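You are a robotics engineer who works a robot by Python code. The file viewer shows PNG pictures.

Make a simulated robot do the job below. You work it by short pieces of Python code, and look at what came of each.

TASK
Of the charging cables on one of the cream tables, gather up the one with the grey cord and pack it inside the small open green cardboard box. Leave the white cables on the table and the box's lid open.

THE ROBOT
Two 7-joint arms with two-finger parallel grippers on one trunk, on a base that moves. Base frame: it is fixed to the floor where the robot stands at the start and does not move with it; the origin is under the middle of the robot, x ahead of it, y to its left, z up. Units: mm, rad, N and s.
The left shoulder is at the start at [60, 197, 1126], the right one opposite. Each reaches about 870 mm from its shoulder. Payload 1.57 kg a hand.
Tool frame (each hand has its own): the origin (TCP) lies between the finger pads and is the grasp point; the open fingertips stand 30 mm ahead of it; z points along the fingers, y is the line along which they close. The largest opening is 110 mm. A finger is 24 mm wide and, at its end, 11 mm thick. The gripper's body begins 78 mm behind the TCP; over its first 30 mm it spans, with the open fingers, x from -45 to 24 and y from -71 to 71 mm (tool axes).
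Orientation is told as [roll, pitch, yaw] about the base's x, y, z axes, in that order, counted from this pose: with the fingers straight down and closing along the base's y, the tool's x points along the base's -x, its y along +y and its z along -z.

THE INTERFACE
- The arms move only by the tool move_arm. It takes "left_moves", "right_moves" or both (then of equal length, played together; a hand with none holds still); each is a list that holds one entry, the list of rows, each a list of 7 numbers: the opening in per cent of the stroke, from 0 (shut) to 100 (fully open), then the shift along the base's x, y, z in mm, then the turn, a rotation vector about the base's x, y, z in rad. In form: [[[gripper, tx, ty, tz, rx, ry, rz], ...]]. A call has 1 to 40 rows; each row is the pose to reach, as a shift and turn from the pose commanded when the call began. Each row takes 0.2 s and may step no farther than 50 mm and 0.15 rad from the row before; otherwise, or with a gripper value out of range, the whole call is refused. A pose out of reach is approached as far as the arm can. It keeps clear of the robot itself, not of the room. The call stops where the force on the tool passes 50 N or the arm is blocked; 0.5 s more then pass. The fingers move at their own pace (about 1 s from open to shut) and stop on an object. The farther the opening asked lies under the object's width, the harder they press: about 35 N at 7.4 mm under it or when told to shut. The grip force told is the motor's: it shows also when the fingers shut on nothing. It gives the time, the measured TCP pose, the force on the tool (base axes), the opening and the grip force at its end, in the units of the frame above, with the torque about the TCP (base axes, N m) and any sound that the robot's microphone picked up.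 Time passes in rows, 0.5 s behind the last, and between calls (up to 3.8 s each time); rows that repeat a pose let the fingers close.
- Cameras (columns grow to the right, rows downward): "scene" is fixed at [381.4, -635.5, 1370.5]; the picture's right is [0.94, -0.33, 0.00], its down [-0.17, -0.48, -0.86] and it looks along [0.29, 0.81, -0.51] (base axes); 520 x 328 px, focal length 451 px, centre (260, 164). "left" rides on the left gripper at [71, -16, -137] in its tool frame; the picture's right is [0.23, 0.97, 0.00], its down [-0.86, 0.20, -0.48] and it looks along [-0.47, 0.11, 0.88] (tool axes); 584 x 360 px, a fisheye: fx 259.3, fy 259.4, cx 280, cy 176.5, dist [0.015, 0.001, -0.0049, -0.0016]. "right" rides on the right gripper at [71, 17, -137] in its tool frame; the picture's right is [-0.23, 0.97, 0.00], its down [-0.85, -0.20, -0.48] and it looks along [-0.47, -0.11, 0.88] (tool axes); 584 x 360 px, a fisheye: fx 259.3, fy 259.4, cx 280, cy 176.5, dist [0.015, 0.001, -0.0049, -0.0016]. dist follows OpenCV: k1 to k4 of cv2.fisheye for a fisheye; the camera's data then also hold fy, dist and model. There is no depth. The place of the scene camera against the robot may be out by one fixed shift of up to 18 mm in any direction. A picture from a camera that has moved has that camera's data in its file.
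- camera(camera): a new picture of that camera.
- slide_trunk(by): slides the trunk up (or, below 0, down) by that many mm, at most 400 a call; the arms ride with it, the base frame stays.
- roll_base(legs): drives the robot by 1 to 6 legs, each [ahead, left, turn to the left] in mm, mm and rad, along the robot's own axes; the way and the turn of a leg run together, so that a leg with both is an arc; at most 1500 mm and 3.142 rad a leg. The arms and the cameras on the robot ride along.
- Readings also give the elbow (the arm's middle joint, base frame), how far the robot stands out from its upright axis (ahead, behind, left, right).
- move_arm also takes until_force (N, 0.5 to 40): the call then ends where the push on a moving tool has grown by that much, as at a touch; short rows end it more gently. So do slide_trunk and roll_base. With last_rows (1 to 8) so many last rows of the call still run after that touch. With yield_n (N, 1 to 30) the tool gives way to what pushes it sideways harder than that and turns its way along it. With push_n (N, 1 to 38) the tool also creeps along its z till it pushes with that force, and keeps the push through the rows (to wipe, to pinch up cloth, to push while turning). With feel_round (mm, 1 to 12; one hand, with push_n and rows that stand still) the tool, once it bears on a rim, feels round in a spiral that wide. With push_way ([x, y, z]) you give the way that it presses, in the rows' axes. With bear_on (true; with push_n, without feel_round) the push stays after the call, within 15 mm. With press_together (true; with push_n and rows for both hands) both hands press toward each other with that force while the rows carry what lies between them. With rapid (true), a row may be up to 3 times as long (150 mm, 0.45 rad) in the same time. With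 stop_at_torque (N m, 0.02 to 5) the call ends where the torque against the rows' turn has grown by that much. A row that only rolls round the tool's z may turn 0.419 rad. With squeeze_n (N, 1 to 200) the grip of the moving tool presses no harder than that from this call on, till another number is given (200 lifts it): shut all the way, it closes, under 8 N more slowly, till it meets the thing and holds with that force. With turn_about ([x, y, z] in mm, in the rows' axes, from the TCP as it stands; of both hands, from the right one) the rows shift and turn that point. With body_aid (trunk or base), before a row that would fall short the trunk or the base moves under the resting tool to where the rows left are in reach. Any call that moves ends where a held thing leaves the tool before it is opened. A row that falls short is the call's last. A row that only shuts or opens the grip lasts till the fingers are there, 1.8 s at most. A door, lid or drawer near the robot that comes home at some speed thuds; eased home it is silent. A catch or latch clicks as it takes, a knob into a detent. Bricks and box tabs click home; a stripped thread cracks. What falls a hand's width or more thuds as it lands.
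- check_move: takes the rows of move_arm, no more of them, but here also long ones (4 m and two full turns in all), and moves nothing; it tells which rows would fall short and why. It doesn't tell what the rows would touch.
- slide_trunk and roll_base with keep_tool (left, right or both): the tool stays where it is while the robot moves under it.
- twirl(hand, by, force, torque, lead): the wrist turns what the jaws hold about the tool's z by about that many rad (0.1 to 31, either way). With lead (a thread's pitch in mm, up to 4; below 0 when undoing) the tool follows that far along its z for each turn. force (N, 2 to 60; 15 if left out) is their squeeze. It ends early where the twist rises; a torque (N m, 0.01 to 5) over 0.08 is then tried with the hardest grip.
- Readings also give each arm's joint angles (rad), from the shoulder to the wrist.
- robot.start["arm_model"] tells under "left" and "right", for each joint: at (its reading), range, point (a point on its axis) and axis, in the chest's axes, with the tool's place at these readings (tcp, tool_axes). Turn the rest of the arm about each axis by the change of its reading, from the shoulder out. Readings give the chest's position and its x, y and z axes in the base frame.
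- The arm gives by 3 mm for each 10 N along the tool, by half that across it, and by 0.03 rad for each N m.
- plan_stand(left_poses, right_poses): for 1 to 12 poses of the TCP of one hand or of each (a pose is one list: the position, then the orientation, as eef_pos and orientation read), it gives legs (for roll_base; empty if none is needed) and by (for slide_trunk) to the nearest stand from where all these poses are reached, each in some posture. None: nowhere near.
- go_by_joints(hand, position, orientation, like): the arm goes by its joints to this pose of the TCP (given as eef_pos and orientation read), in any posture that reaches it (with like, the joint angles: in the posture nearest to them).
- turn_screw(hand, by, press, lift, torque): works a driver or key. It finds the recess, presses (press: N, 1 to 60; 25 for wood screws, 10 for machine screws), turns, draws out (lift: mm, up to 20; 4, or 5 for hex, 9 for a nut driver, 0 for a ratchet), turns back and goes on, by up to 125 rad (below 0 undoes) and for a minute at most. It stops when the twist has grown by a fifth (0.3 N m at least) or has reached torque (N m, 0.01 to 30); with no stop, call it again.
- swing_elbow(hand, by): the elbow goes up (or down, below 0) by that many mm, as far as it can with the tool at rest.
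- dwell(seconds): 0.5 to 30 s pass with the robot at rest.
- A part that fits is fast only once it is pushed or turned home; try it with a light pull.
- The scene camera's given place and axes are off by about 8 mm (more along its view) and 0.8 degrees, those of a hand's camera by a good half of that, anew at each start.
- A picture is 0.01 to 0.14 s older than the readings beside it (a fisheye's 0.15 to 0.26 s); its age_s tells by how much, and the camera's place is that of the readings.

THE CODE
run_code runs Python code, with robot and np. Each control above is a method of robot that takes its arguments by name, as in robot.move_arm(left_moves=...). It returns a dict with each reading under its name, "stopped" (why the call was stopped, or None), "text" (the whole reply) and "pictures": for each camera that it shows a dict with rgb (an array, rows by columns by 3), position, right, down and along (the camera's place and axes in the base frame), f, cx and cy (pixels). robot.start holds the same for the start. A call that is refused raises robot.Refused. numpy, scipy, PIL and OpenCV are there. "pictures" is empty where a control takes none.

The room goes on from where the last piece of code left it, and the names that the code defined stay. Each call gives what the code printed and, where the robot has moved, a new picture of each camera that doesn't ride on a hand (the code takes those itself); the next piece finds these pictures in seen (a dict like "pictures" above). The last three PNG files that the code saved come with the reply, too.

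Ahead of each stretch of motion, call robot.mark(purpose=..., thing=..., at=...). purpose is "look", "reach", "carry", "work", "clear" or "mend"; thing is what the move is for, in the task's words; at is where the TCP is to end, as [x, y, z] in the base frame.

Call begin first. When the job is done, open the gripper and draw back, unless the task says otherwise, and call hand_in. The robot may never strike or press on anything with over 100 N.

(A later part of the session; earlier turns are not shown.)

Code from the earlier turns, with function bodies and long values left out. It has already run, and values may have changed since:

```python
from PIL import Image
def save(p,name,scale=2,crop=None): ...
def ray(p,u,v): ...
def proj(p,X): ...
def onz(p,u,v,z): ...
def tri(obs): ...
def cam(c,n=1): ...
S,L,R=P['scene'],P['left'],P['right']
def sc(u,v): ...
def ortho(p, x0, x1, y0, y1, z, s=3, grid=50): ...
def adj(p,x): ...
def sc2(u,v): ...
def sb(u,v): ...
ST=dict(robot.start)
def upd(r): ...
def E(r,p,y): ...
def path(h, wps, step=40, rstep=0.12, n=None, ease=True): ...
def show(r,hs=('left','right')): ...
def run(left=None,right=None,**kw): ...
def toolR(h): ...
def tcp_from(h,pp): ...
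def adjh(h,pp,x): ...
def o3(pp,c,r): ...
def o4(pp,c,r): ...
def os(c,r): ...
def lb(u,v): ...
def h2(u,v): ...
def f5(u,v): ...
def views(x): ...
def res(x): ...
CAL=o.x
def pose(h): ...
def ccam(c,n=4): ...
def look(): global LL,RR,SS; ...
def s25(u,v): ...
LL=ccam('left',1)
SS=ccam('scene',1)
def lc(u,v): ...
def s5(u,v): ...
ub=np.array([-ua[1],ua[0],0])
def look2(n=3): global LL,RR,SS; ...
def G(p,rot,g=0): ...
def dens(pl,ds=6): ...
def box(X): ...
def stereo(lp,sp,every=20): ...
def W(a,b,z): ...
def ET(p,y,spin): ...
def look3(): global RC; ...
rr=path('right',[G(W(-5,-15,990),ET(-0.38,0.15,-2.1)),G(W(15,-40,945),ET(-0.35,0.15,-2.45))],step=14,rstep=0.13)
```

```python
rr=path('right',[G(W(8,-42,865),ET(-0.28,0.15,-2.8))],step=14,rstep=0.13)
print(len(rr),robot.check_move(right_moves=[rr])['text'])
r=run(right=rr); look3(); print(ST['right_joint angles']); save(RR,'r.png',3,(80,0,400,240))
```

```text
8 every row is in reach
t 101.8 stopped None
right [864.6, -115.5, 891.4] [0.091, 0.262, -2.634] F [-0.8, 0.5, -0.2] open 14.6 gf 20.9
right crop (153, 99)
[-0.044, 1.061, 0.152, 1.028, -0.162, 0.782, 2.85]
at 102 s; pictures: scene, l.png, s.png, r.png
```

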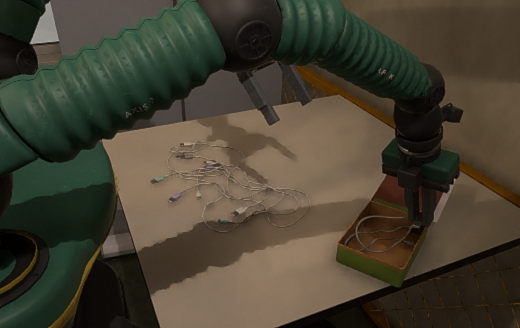

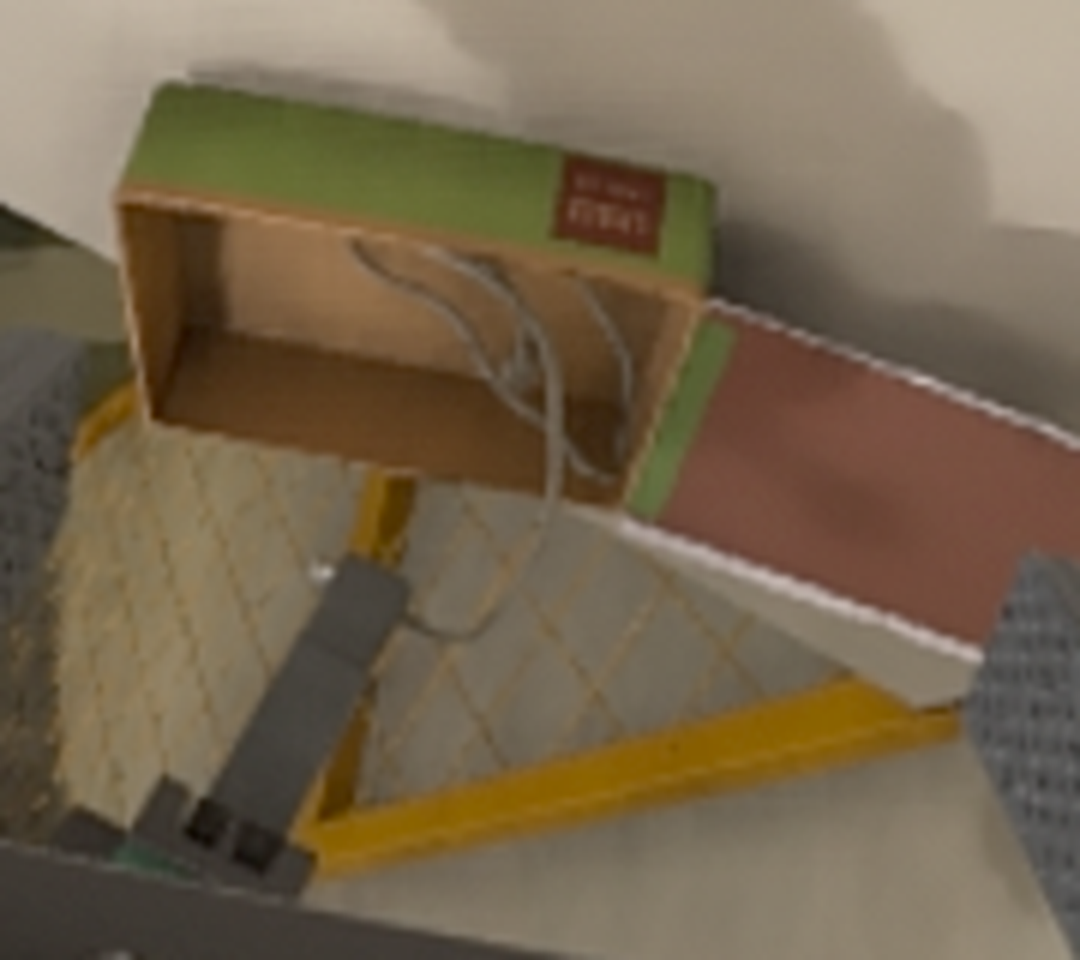

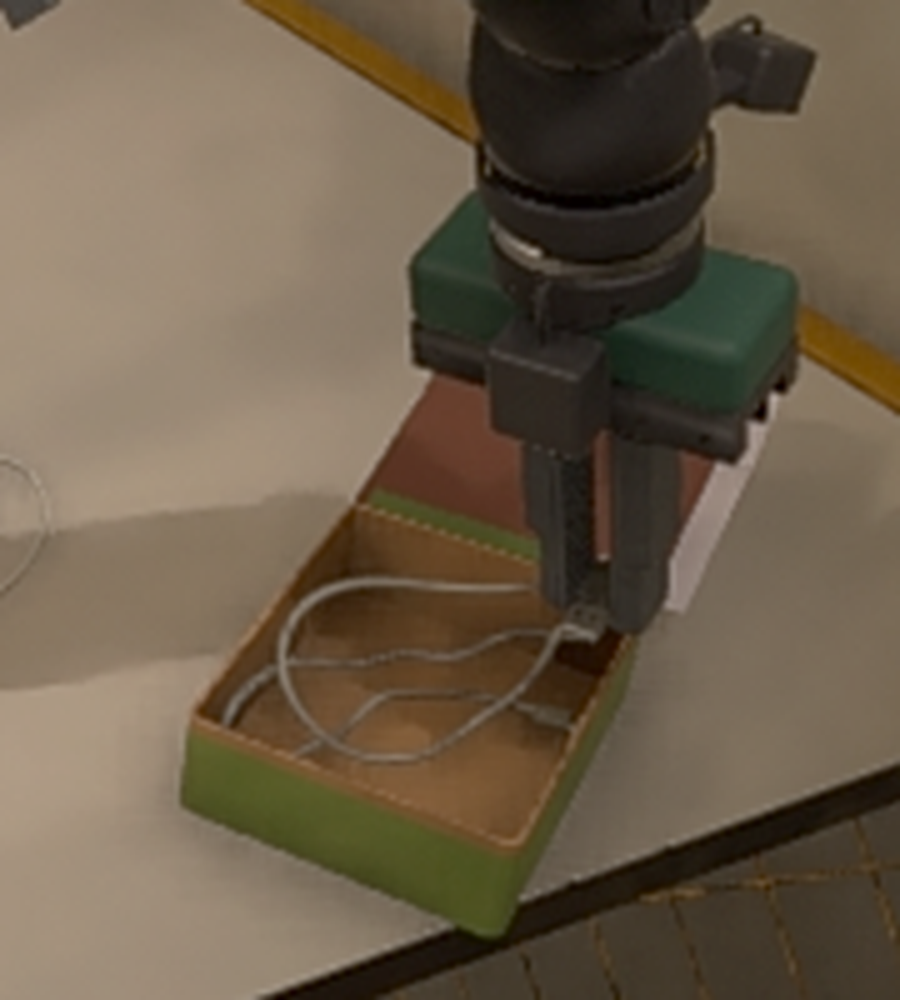

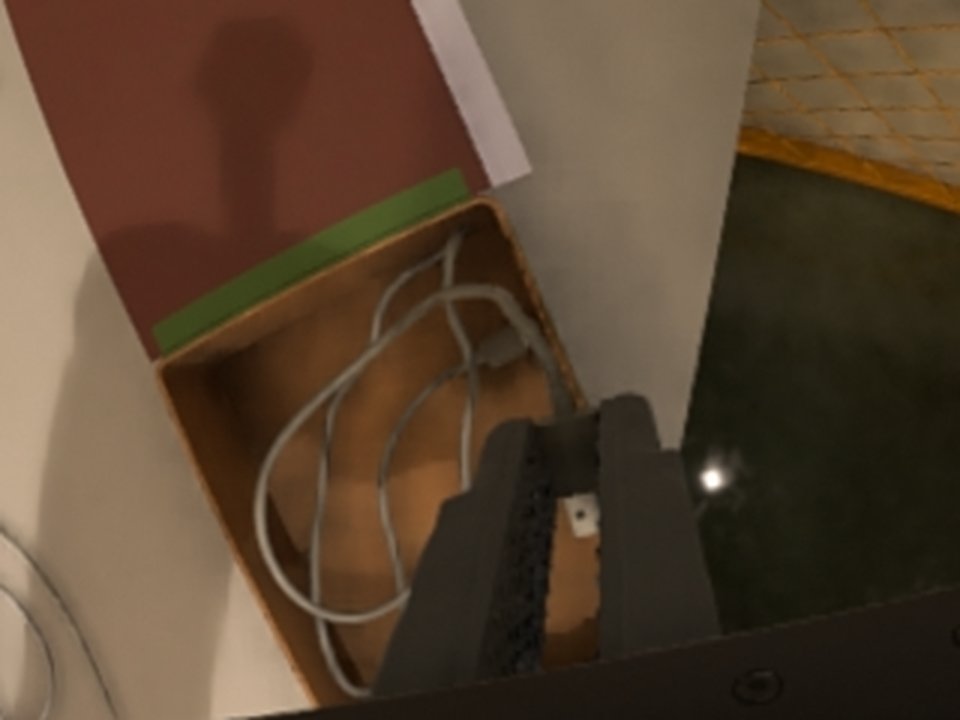

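```python
rr=path('right',[G(W(-12,-31,826),ET(-0.24,0.15,-2.8)),G(W(-26,-25,792),ET(-0.2,0.15,-2.8))],step=13,rstep=0.13)
print(len(rr),robot.check_move(right_moves=[rr])['text'])
r=run(right=rr); look3(); print(ST['right_joint angles']); save(RR,'r.png',3,(80,0,400,240))
```

```text
9 every row is in reach
t 104.0 stopped None
right [827.8, -120.0, 819.5] [0.061, 0.186, -2.645] F [-0.8, 0.0, -1.0] open 14.6 gf 21.2
right crop (142, 64)
[-0.093, 1.129, 0.049, 1.131, -0.049, 0.684, 2.796]
at 104 s; pictures: scene, l.png, s.png, r.png
```

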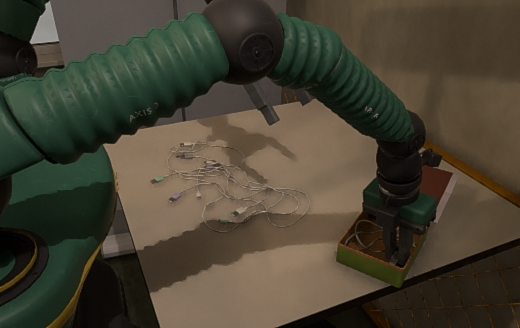

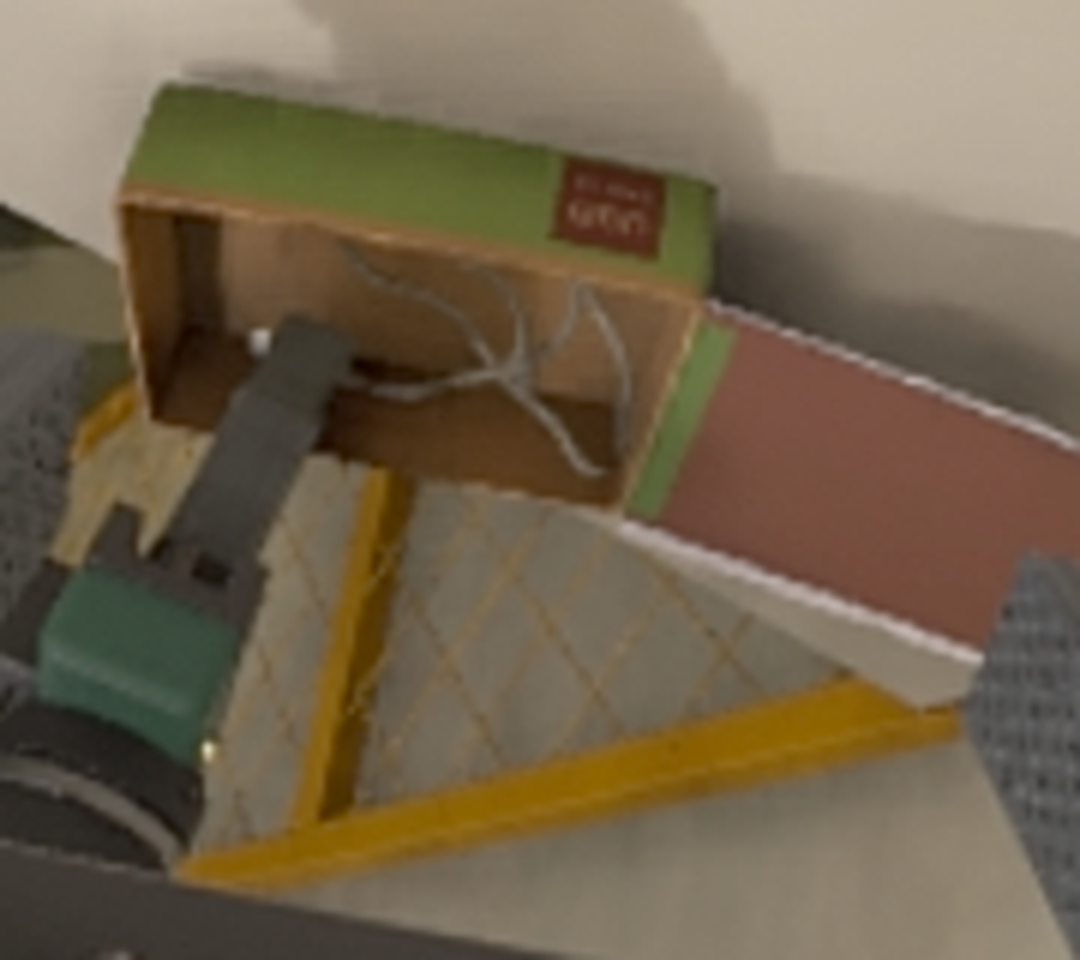

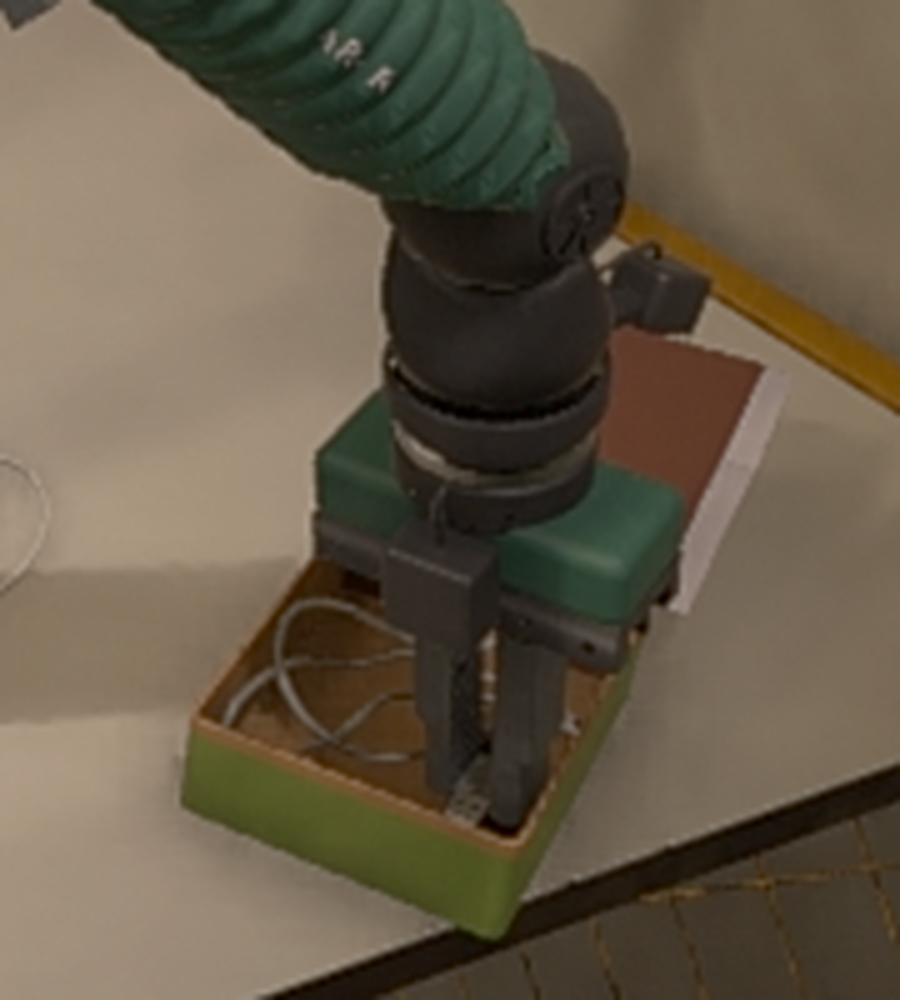

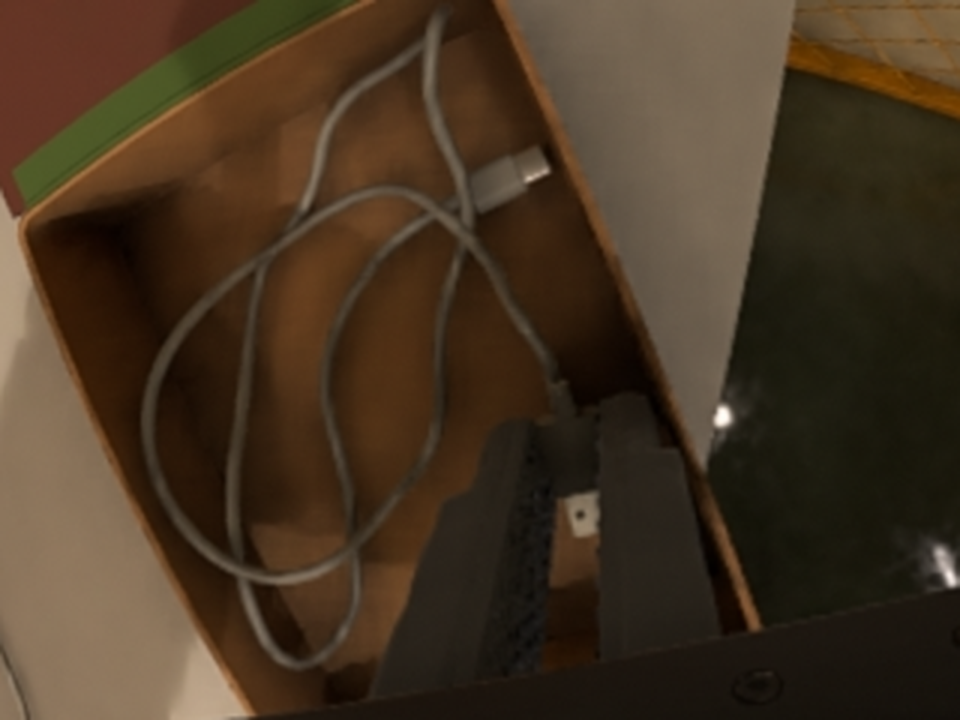

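```python
d=3*ub
r=run(right=[[0,d[0]*k/4,d[1]*k/4,-13*k/4,0,0,0] for k in range(1,5)],until_force=2.5)
robot.mark(purpose='clear',thing='grey cable in the green box',at=[790,-130,960])
p,rot=pose('right')
up=path('right',[(p+np.array([-8,-1,50]),None,24),([795,-125,960],ET(-0.2,0.15,-2.3),24)],step=25)
r=run(right=[[24,0,0,0,0,0,0]]+[[24]+x[1:] for x in up])
look3(); save(RR,'r.png',3,(80,0,400,240))
```

```text
t 105.6 stopped stopped in row 4 (right hand): the force on the tool changed by as much as was asked; the commanded pose now lies on the row's line, as far along as the tool got
right [826.5, -118.7, 806.6] [0.061, 0.186, -2.643] F [-0.6, 0.4, -0.5] open 14.6 gf 21.3
t 108.3 stopped None
right [793.8, -128.1, 962.3] [0.153, 0.13, -2.139] F [0.5, 0.5, 0.2] open 26.6 gf 0.1
right crop (178, 5)
at 108 s; pictures: scene, l.png, s.png, r.png
```

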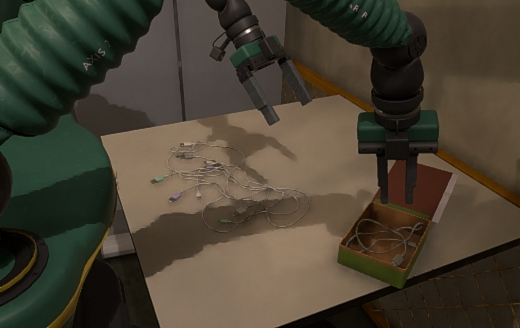

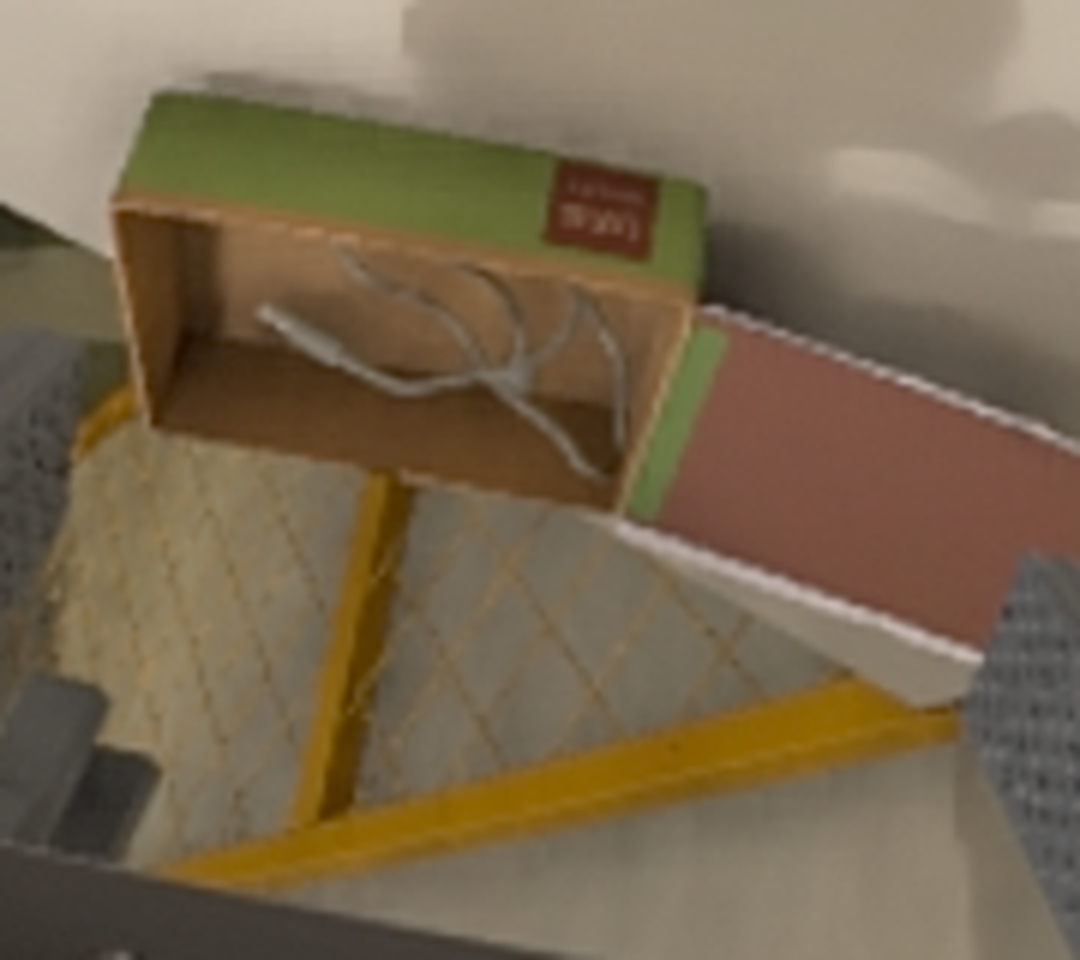

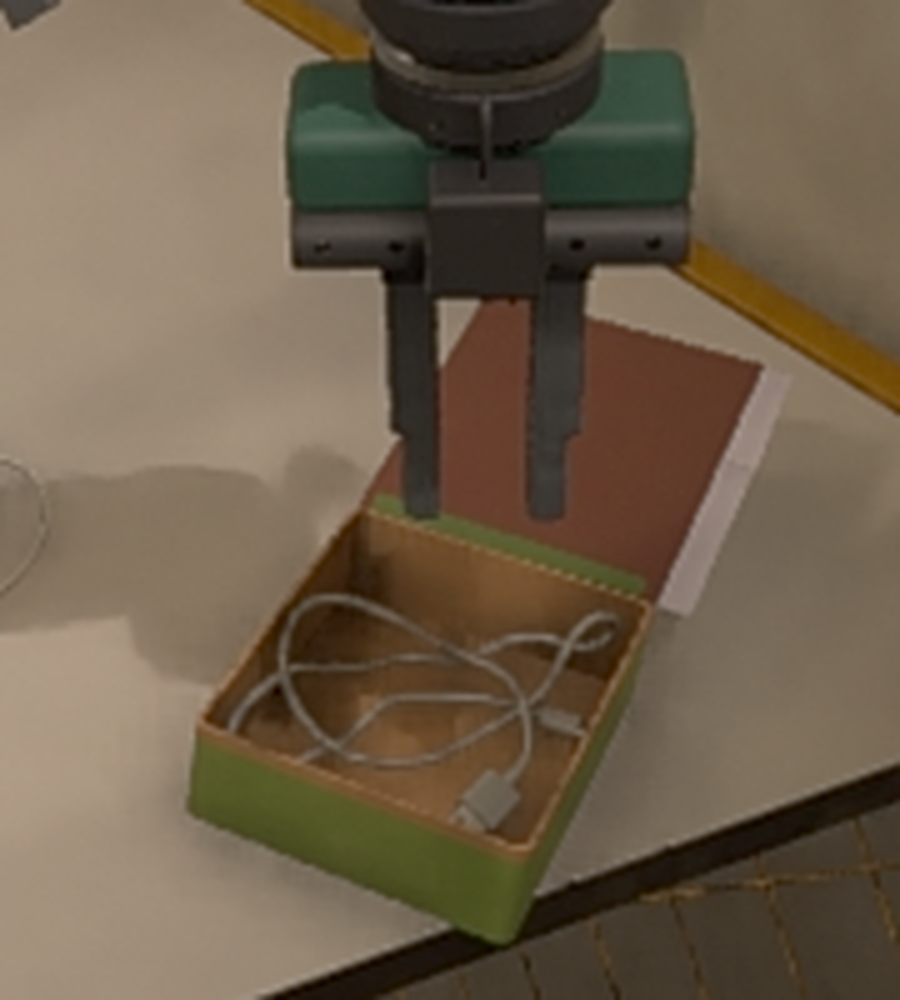

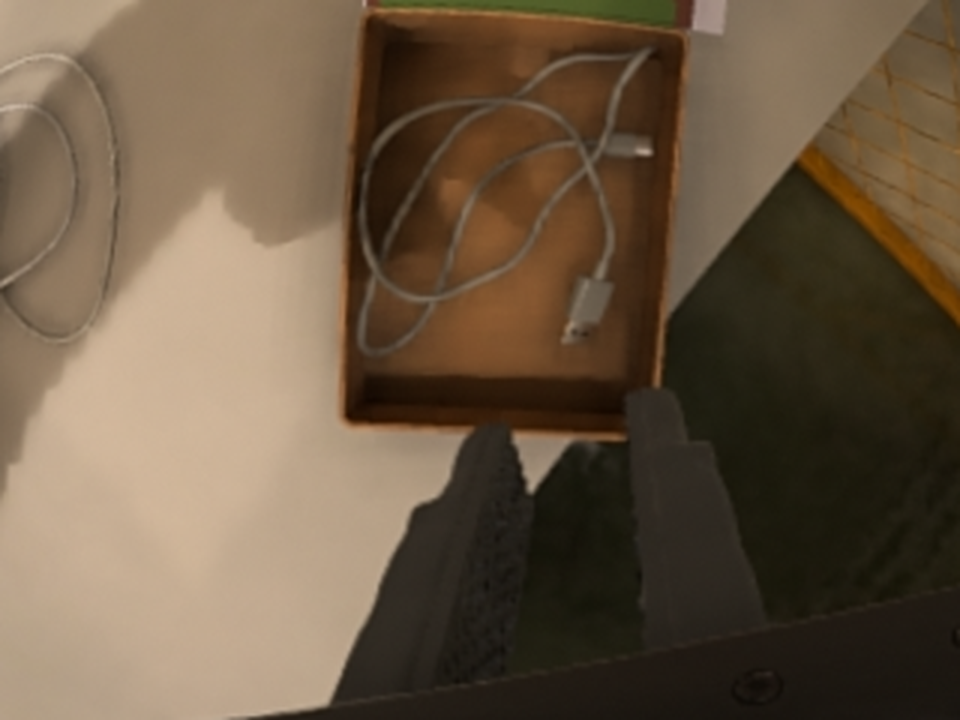

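```python
def r3(u,v): return (80+(u+.5)/3-.5,(v+.5)/3-.5)
for n,o in [('rim C',[(LL,*lc(617,513)),(SS,*s5(648,603)),(RR,*r3(686,33))]),('rim A',[(LL,*lc(114,205)),(SS,*s5(202,722)),(RR,*r3(345,422))]),
 ('loop C top',[(LL,*lc(598,478)),(SS,*s5(605,616)),(RR,*r3(643,54))]),
 ('loop AD',[(SS,*s5(300,610)),(RR,*r3(366,180))]),('loop AD2',[(SS,*s5(335,596)),(RR,*r3(385,135))]),('loop A',[(SS,*s5(240,705)),(RR,*r3(362,320))]),
 ('mid',[(LL,*lc(400,389)),(SS,*s5(530,740)),(RR,*r3(611,238))])]:
    X,e=tri(o); print(n,box(X),e)
```

```text
rim C [ 81.41 -56.1  810.65] [2.9, 6.0, 7.4]
rim A [-80.05  62.26 812.03] [2.2, 6.2, 6.5]
loop C top [ 71.55 -42.27 806.01] [3.2, 6.9, 8.5]
loop AD [ 16.29  61.88 799.05] [5.5, 5.5]
loop AD2 [ 34.94  55.27 797.05] [6.6, 6.6]
loop A [-39.76  62.03 789.48] [5.2, 5.2]
mid [ -0.16 -37.84 790.51] [1.8, 6.1, 7.1]
at 108 s; pictures: none, as the robot has not moved
```

```python
print(tri([(LL,*lc(598,478)),(SS,*s5(605,616))]),tri([(LL,*lc(617,513)),(SS,*s5(648,603))]))
robot.mark(purpose='clear',thing='green box',at=[660,-190,1040])
rr=path('right',[([660,-190,1040],E(0,-0.1,-1.2),100)],step=35,rstep=0.14)
print(robot.check_move(right_moves=[rr])['text'])
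r=run(right=rr); look2(5)
Image.fromarray(np.hstack([ortho(adj(S,CAL[12:18]),380,820,20,520,772,1.5),ortho(SS,380,820,20,520,772,1.5)])).save('r.png')
```

```text
(array([925.54, -78.17, 805.07]), [0.1, 0.1]) (array([941.02, -82.55, 810.11]), [0.6, 0.6])
every row is in reach
t 110.8 stopped None
right [661.0, -192.4, 1041.1] [-0.003, -0.1, -1.201] F [-0.2, 0.3, 0.0] open 109.8 gf 0.0
at 111 s; pictures: scene, l.png, s.png, r.png
```

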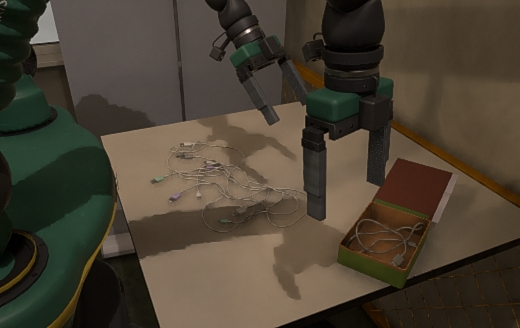

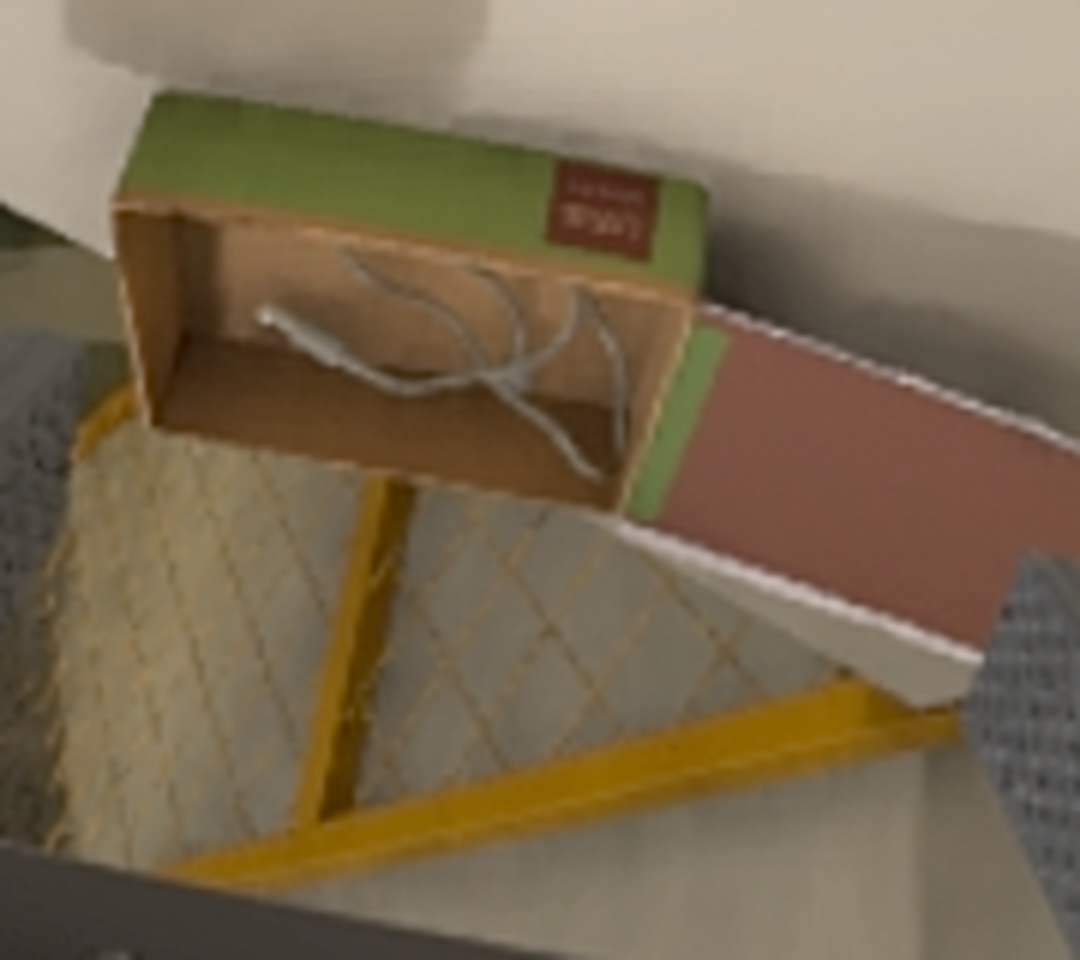

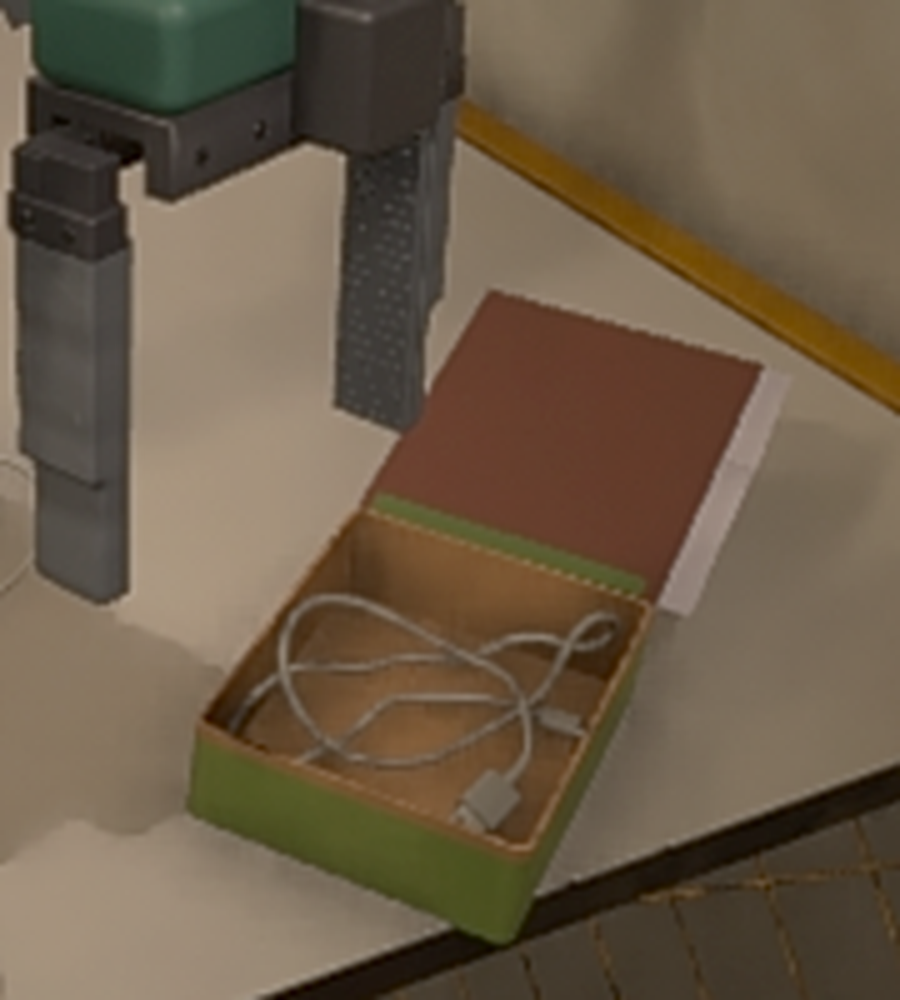

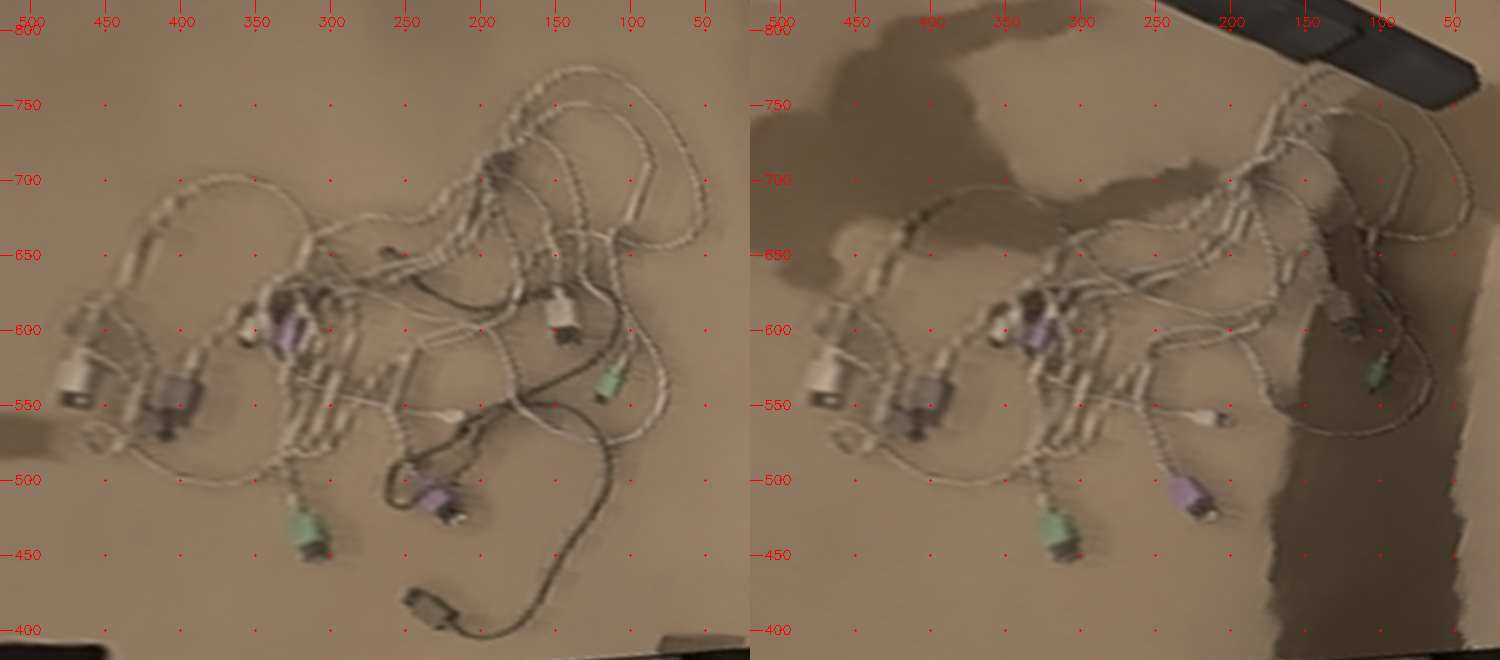

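Request:
hand_in()

```text
Handed in.
```

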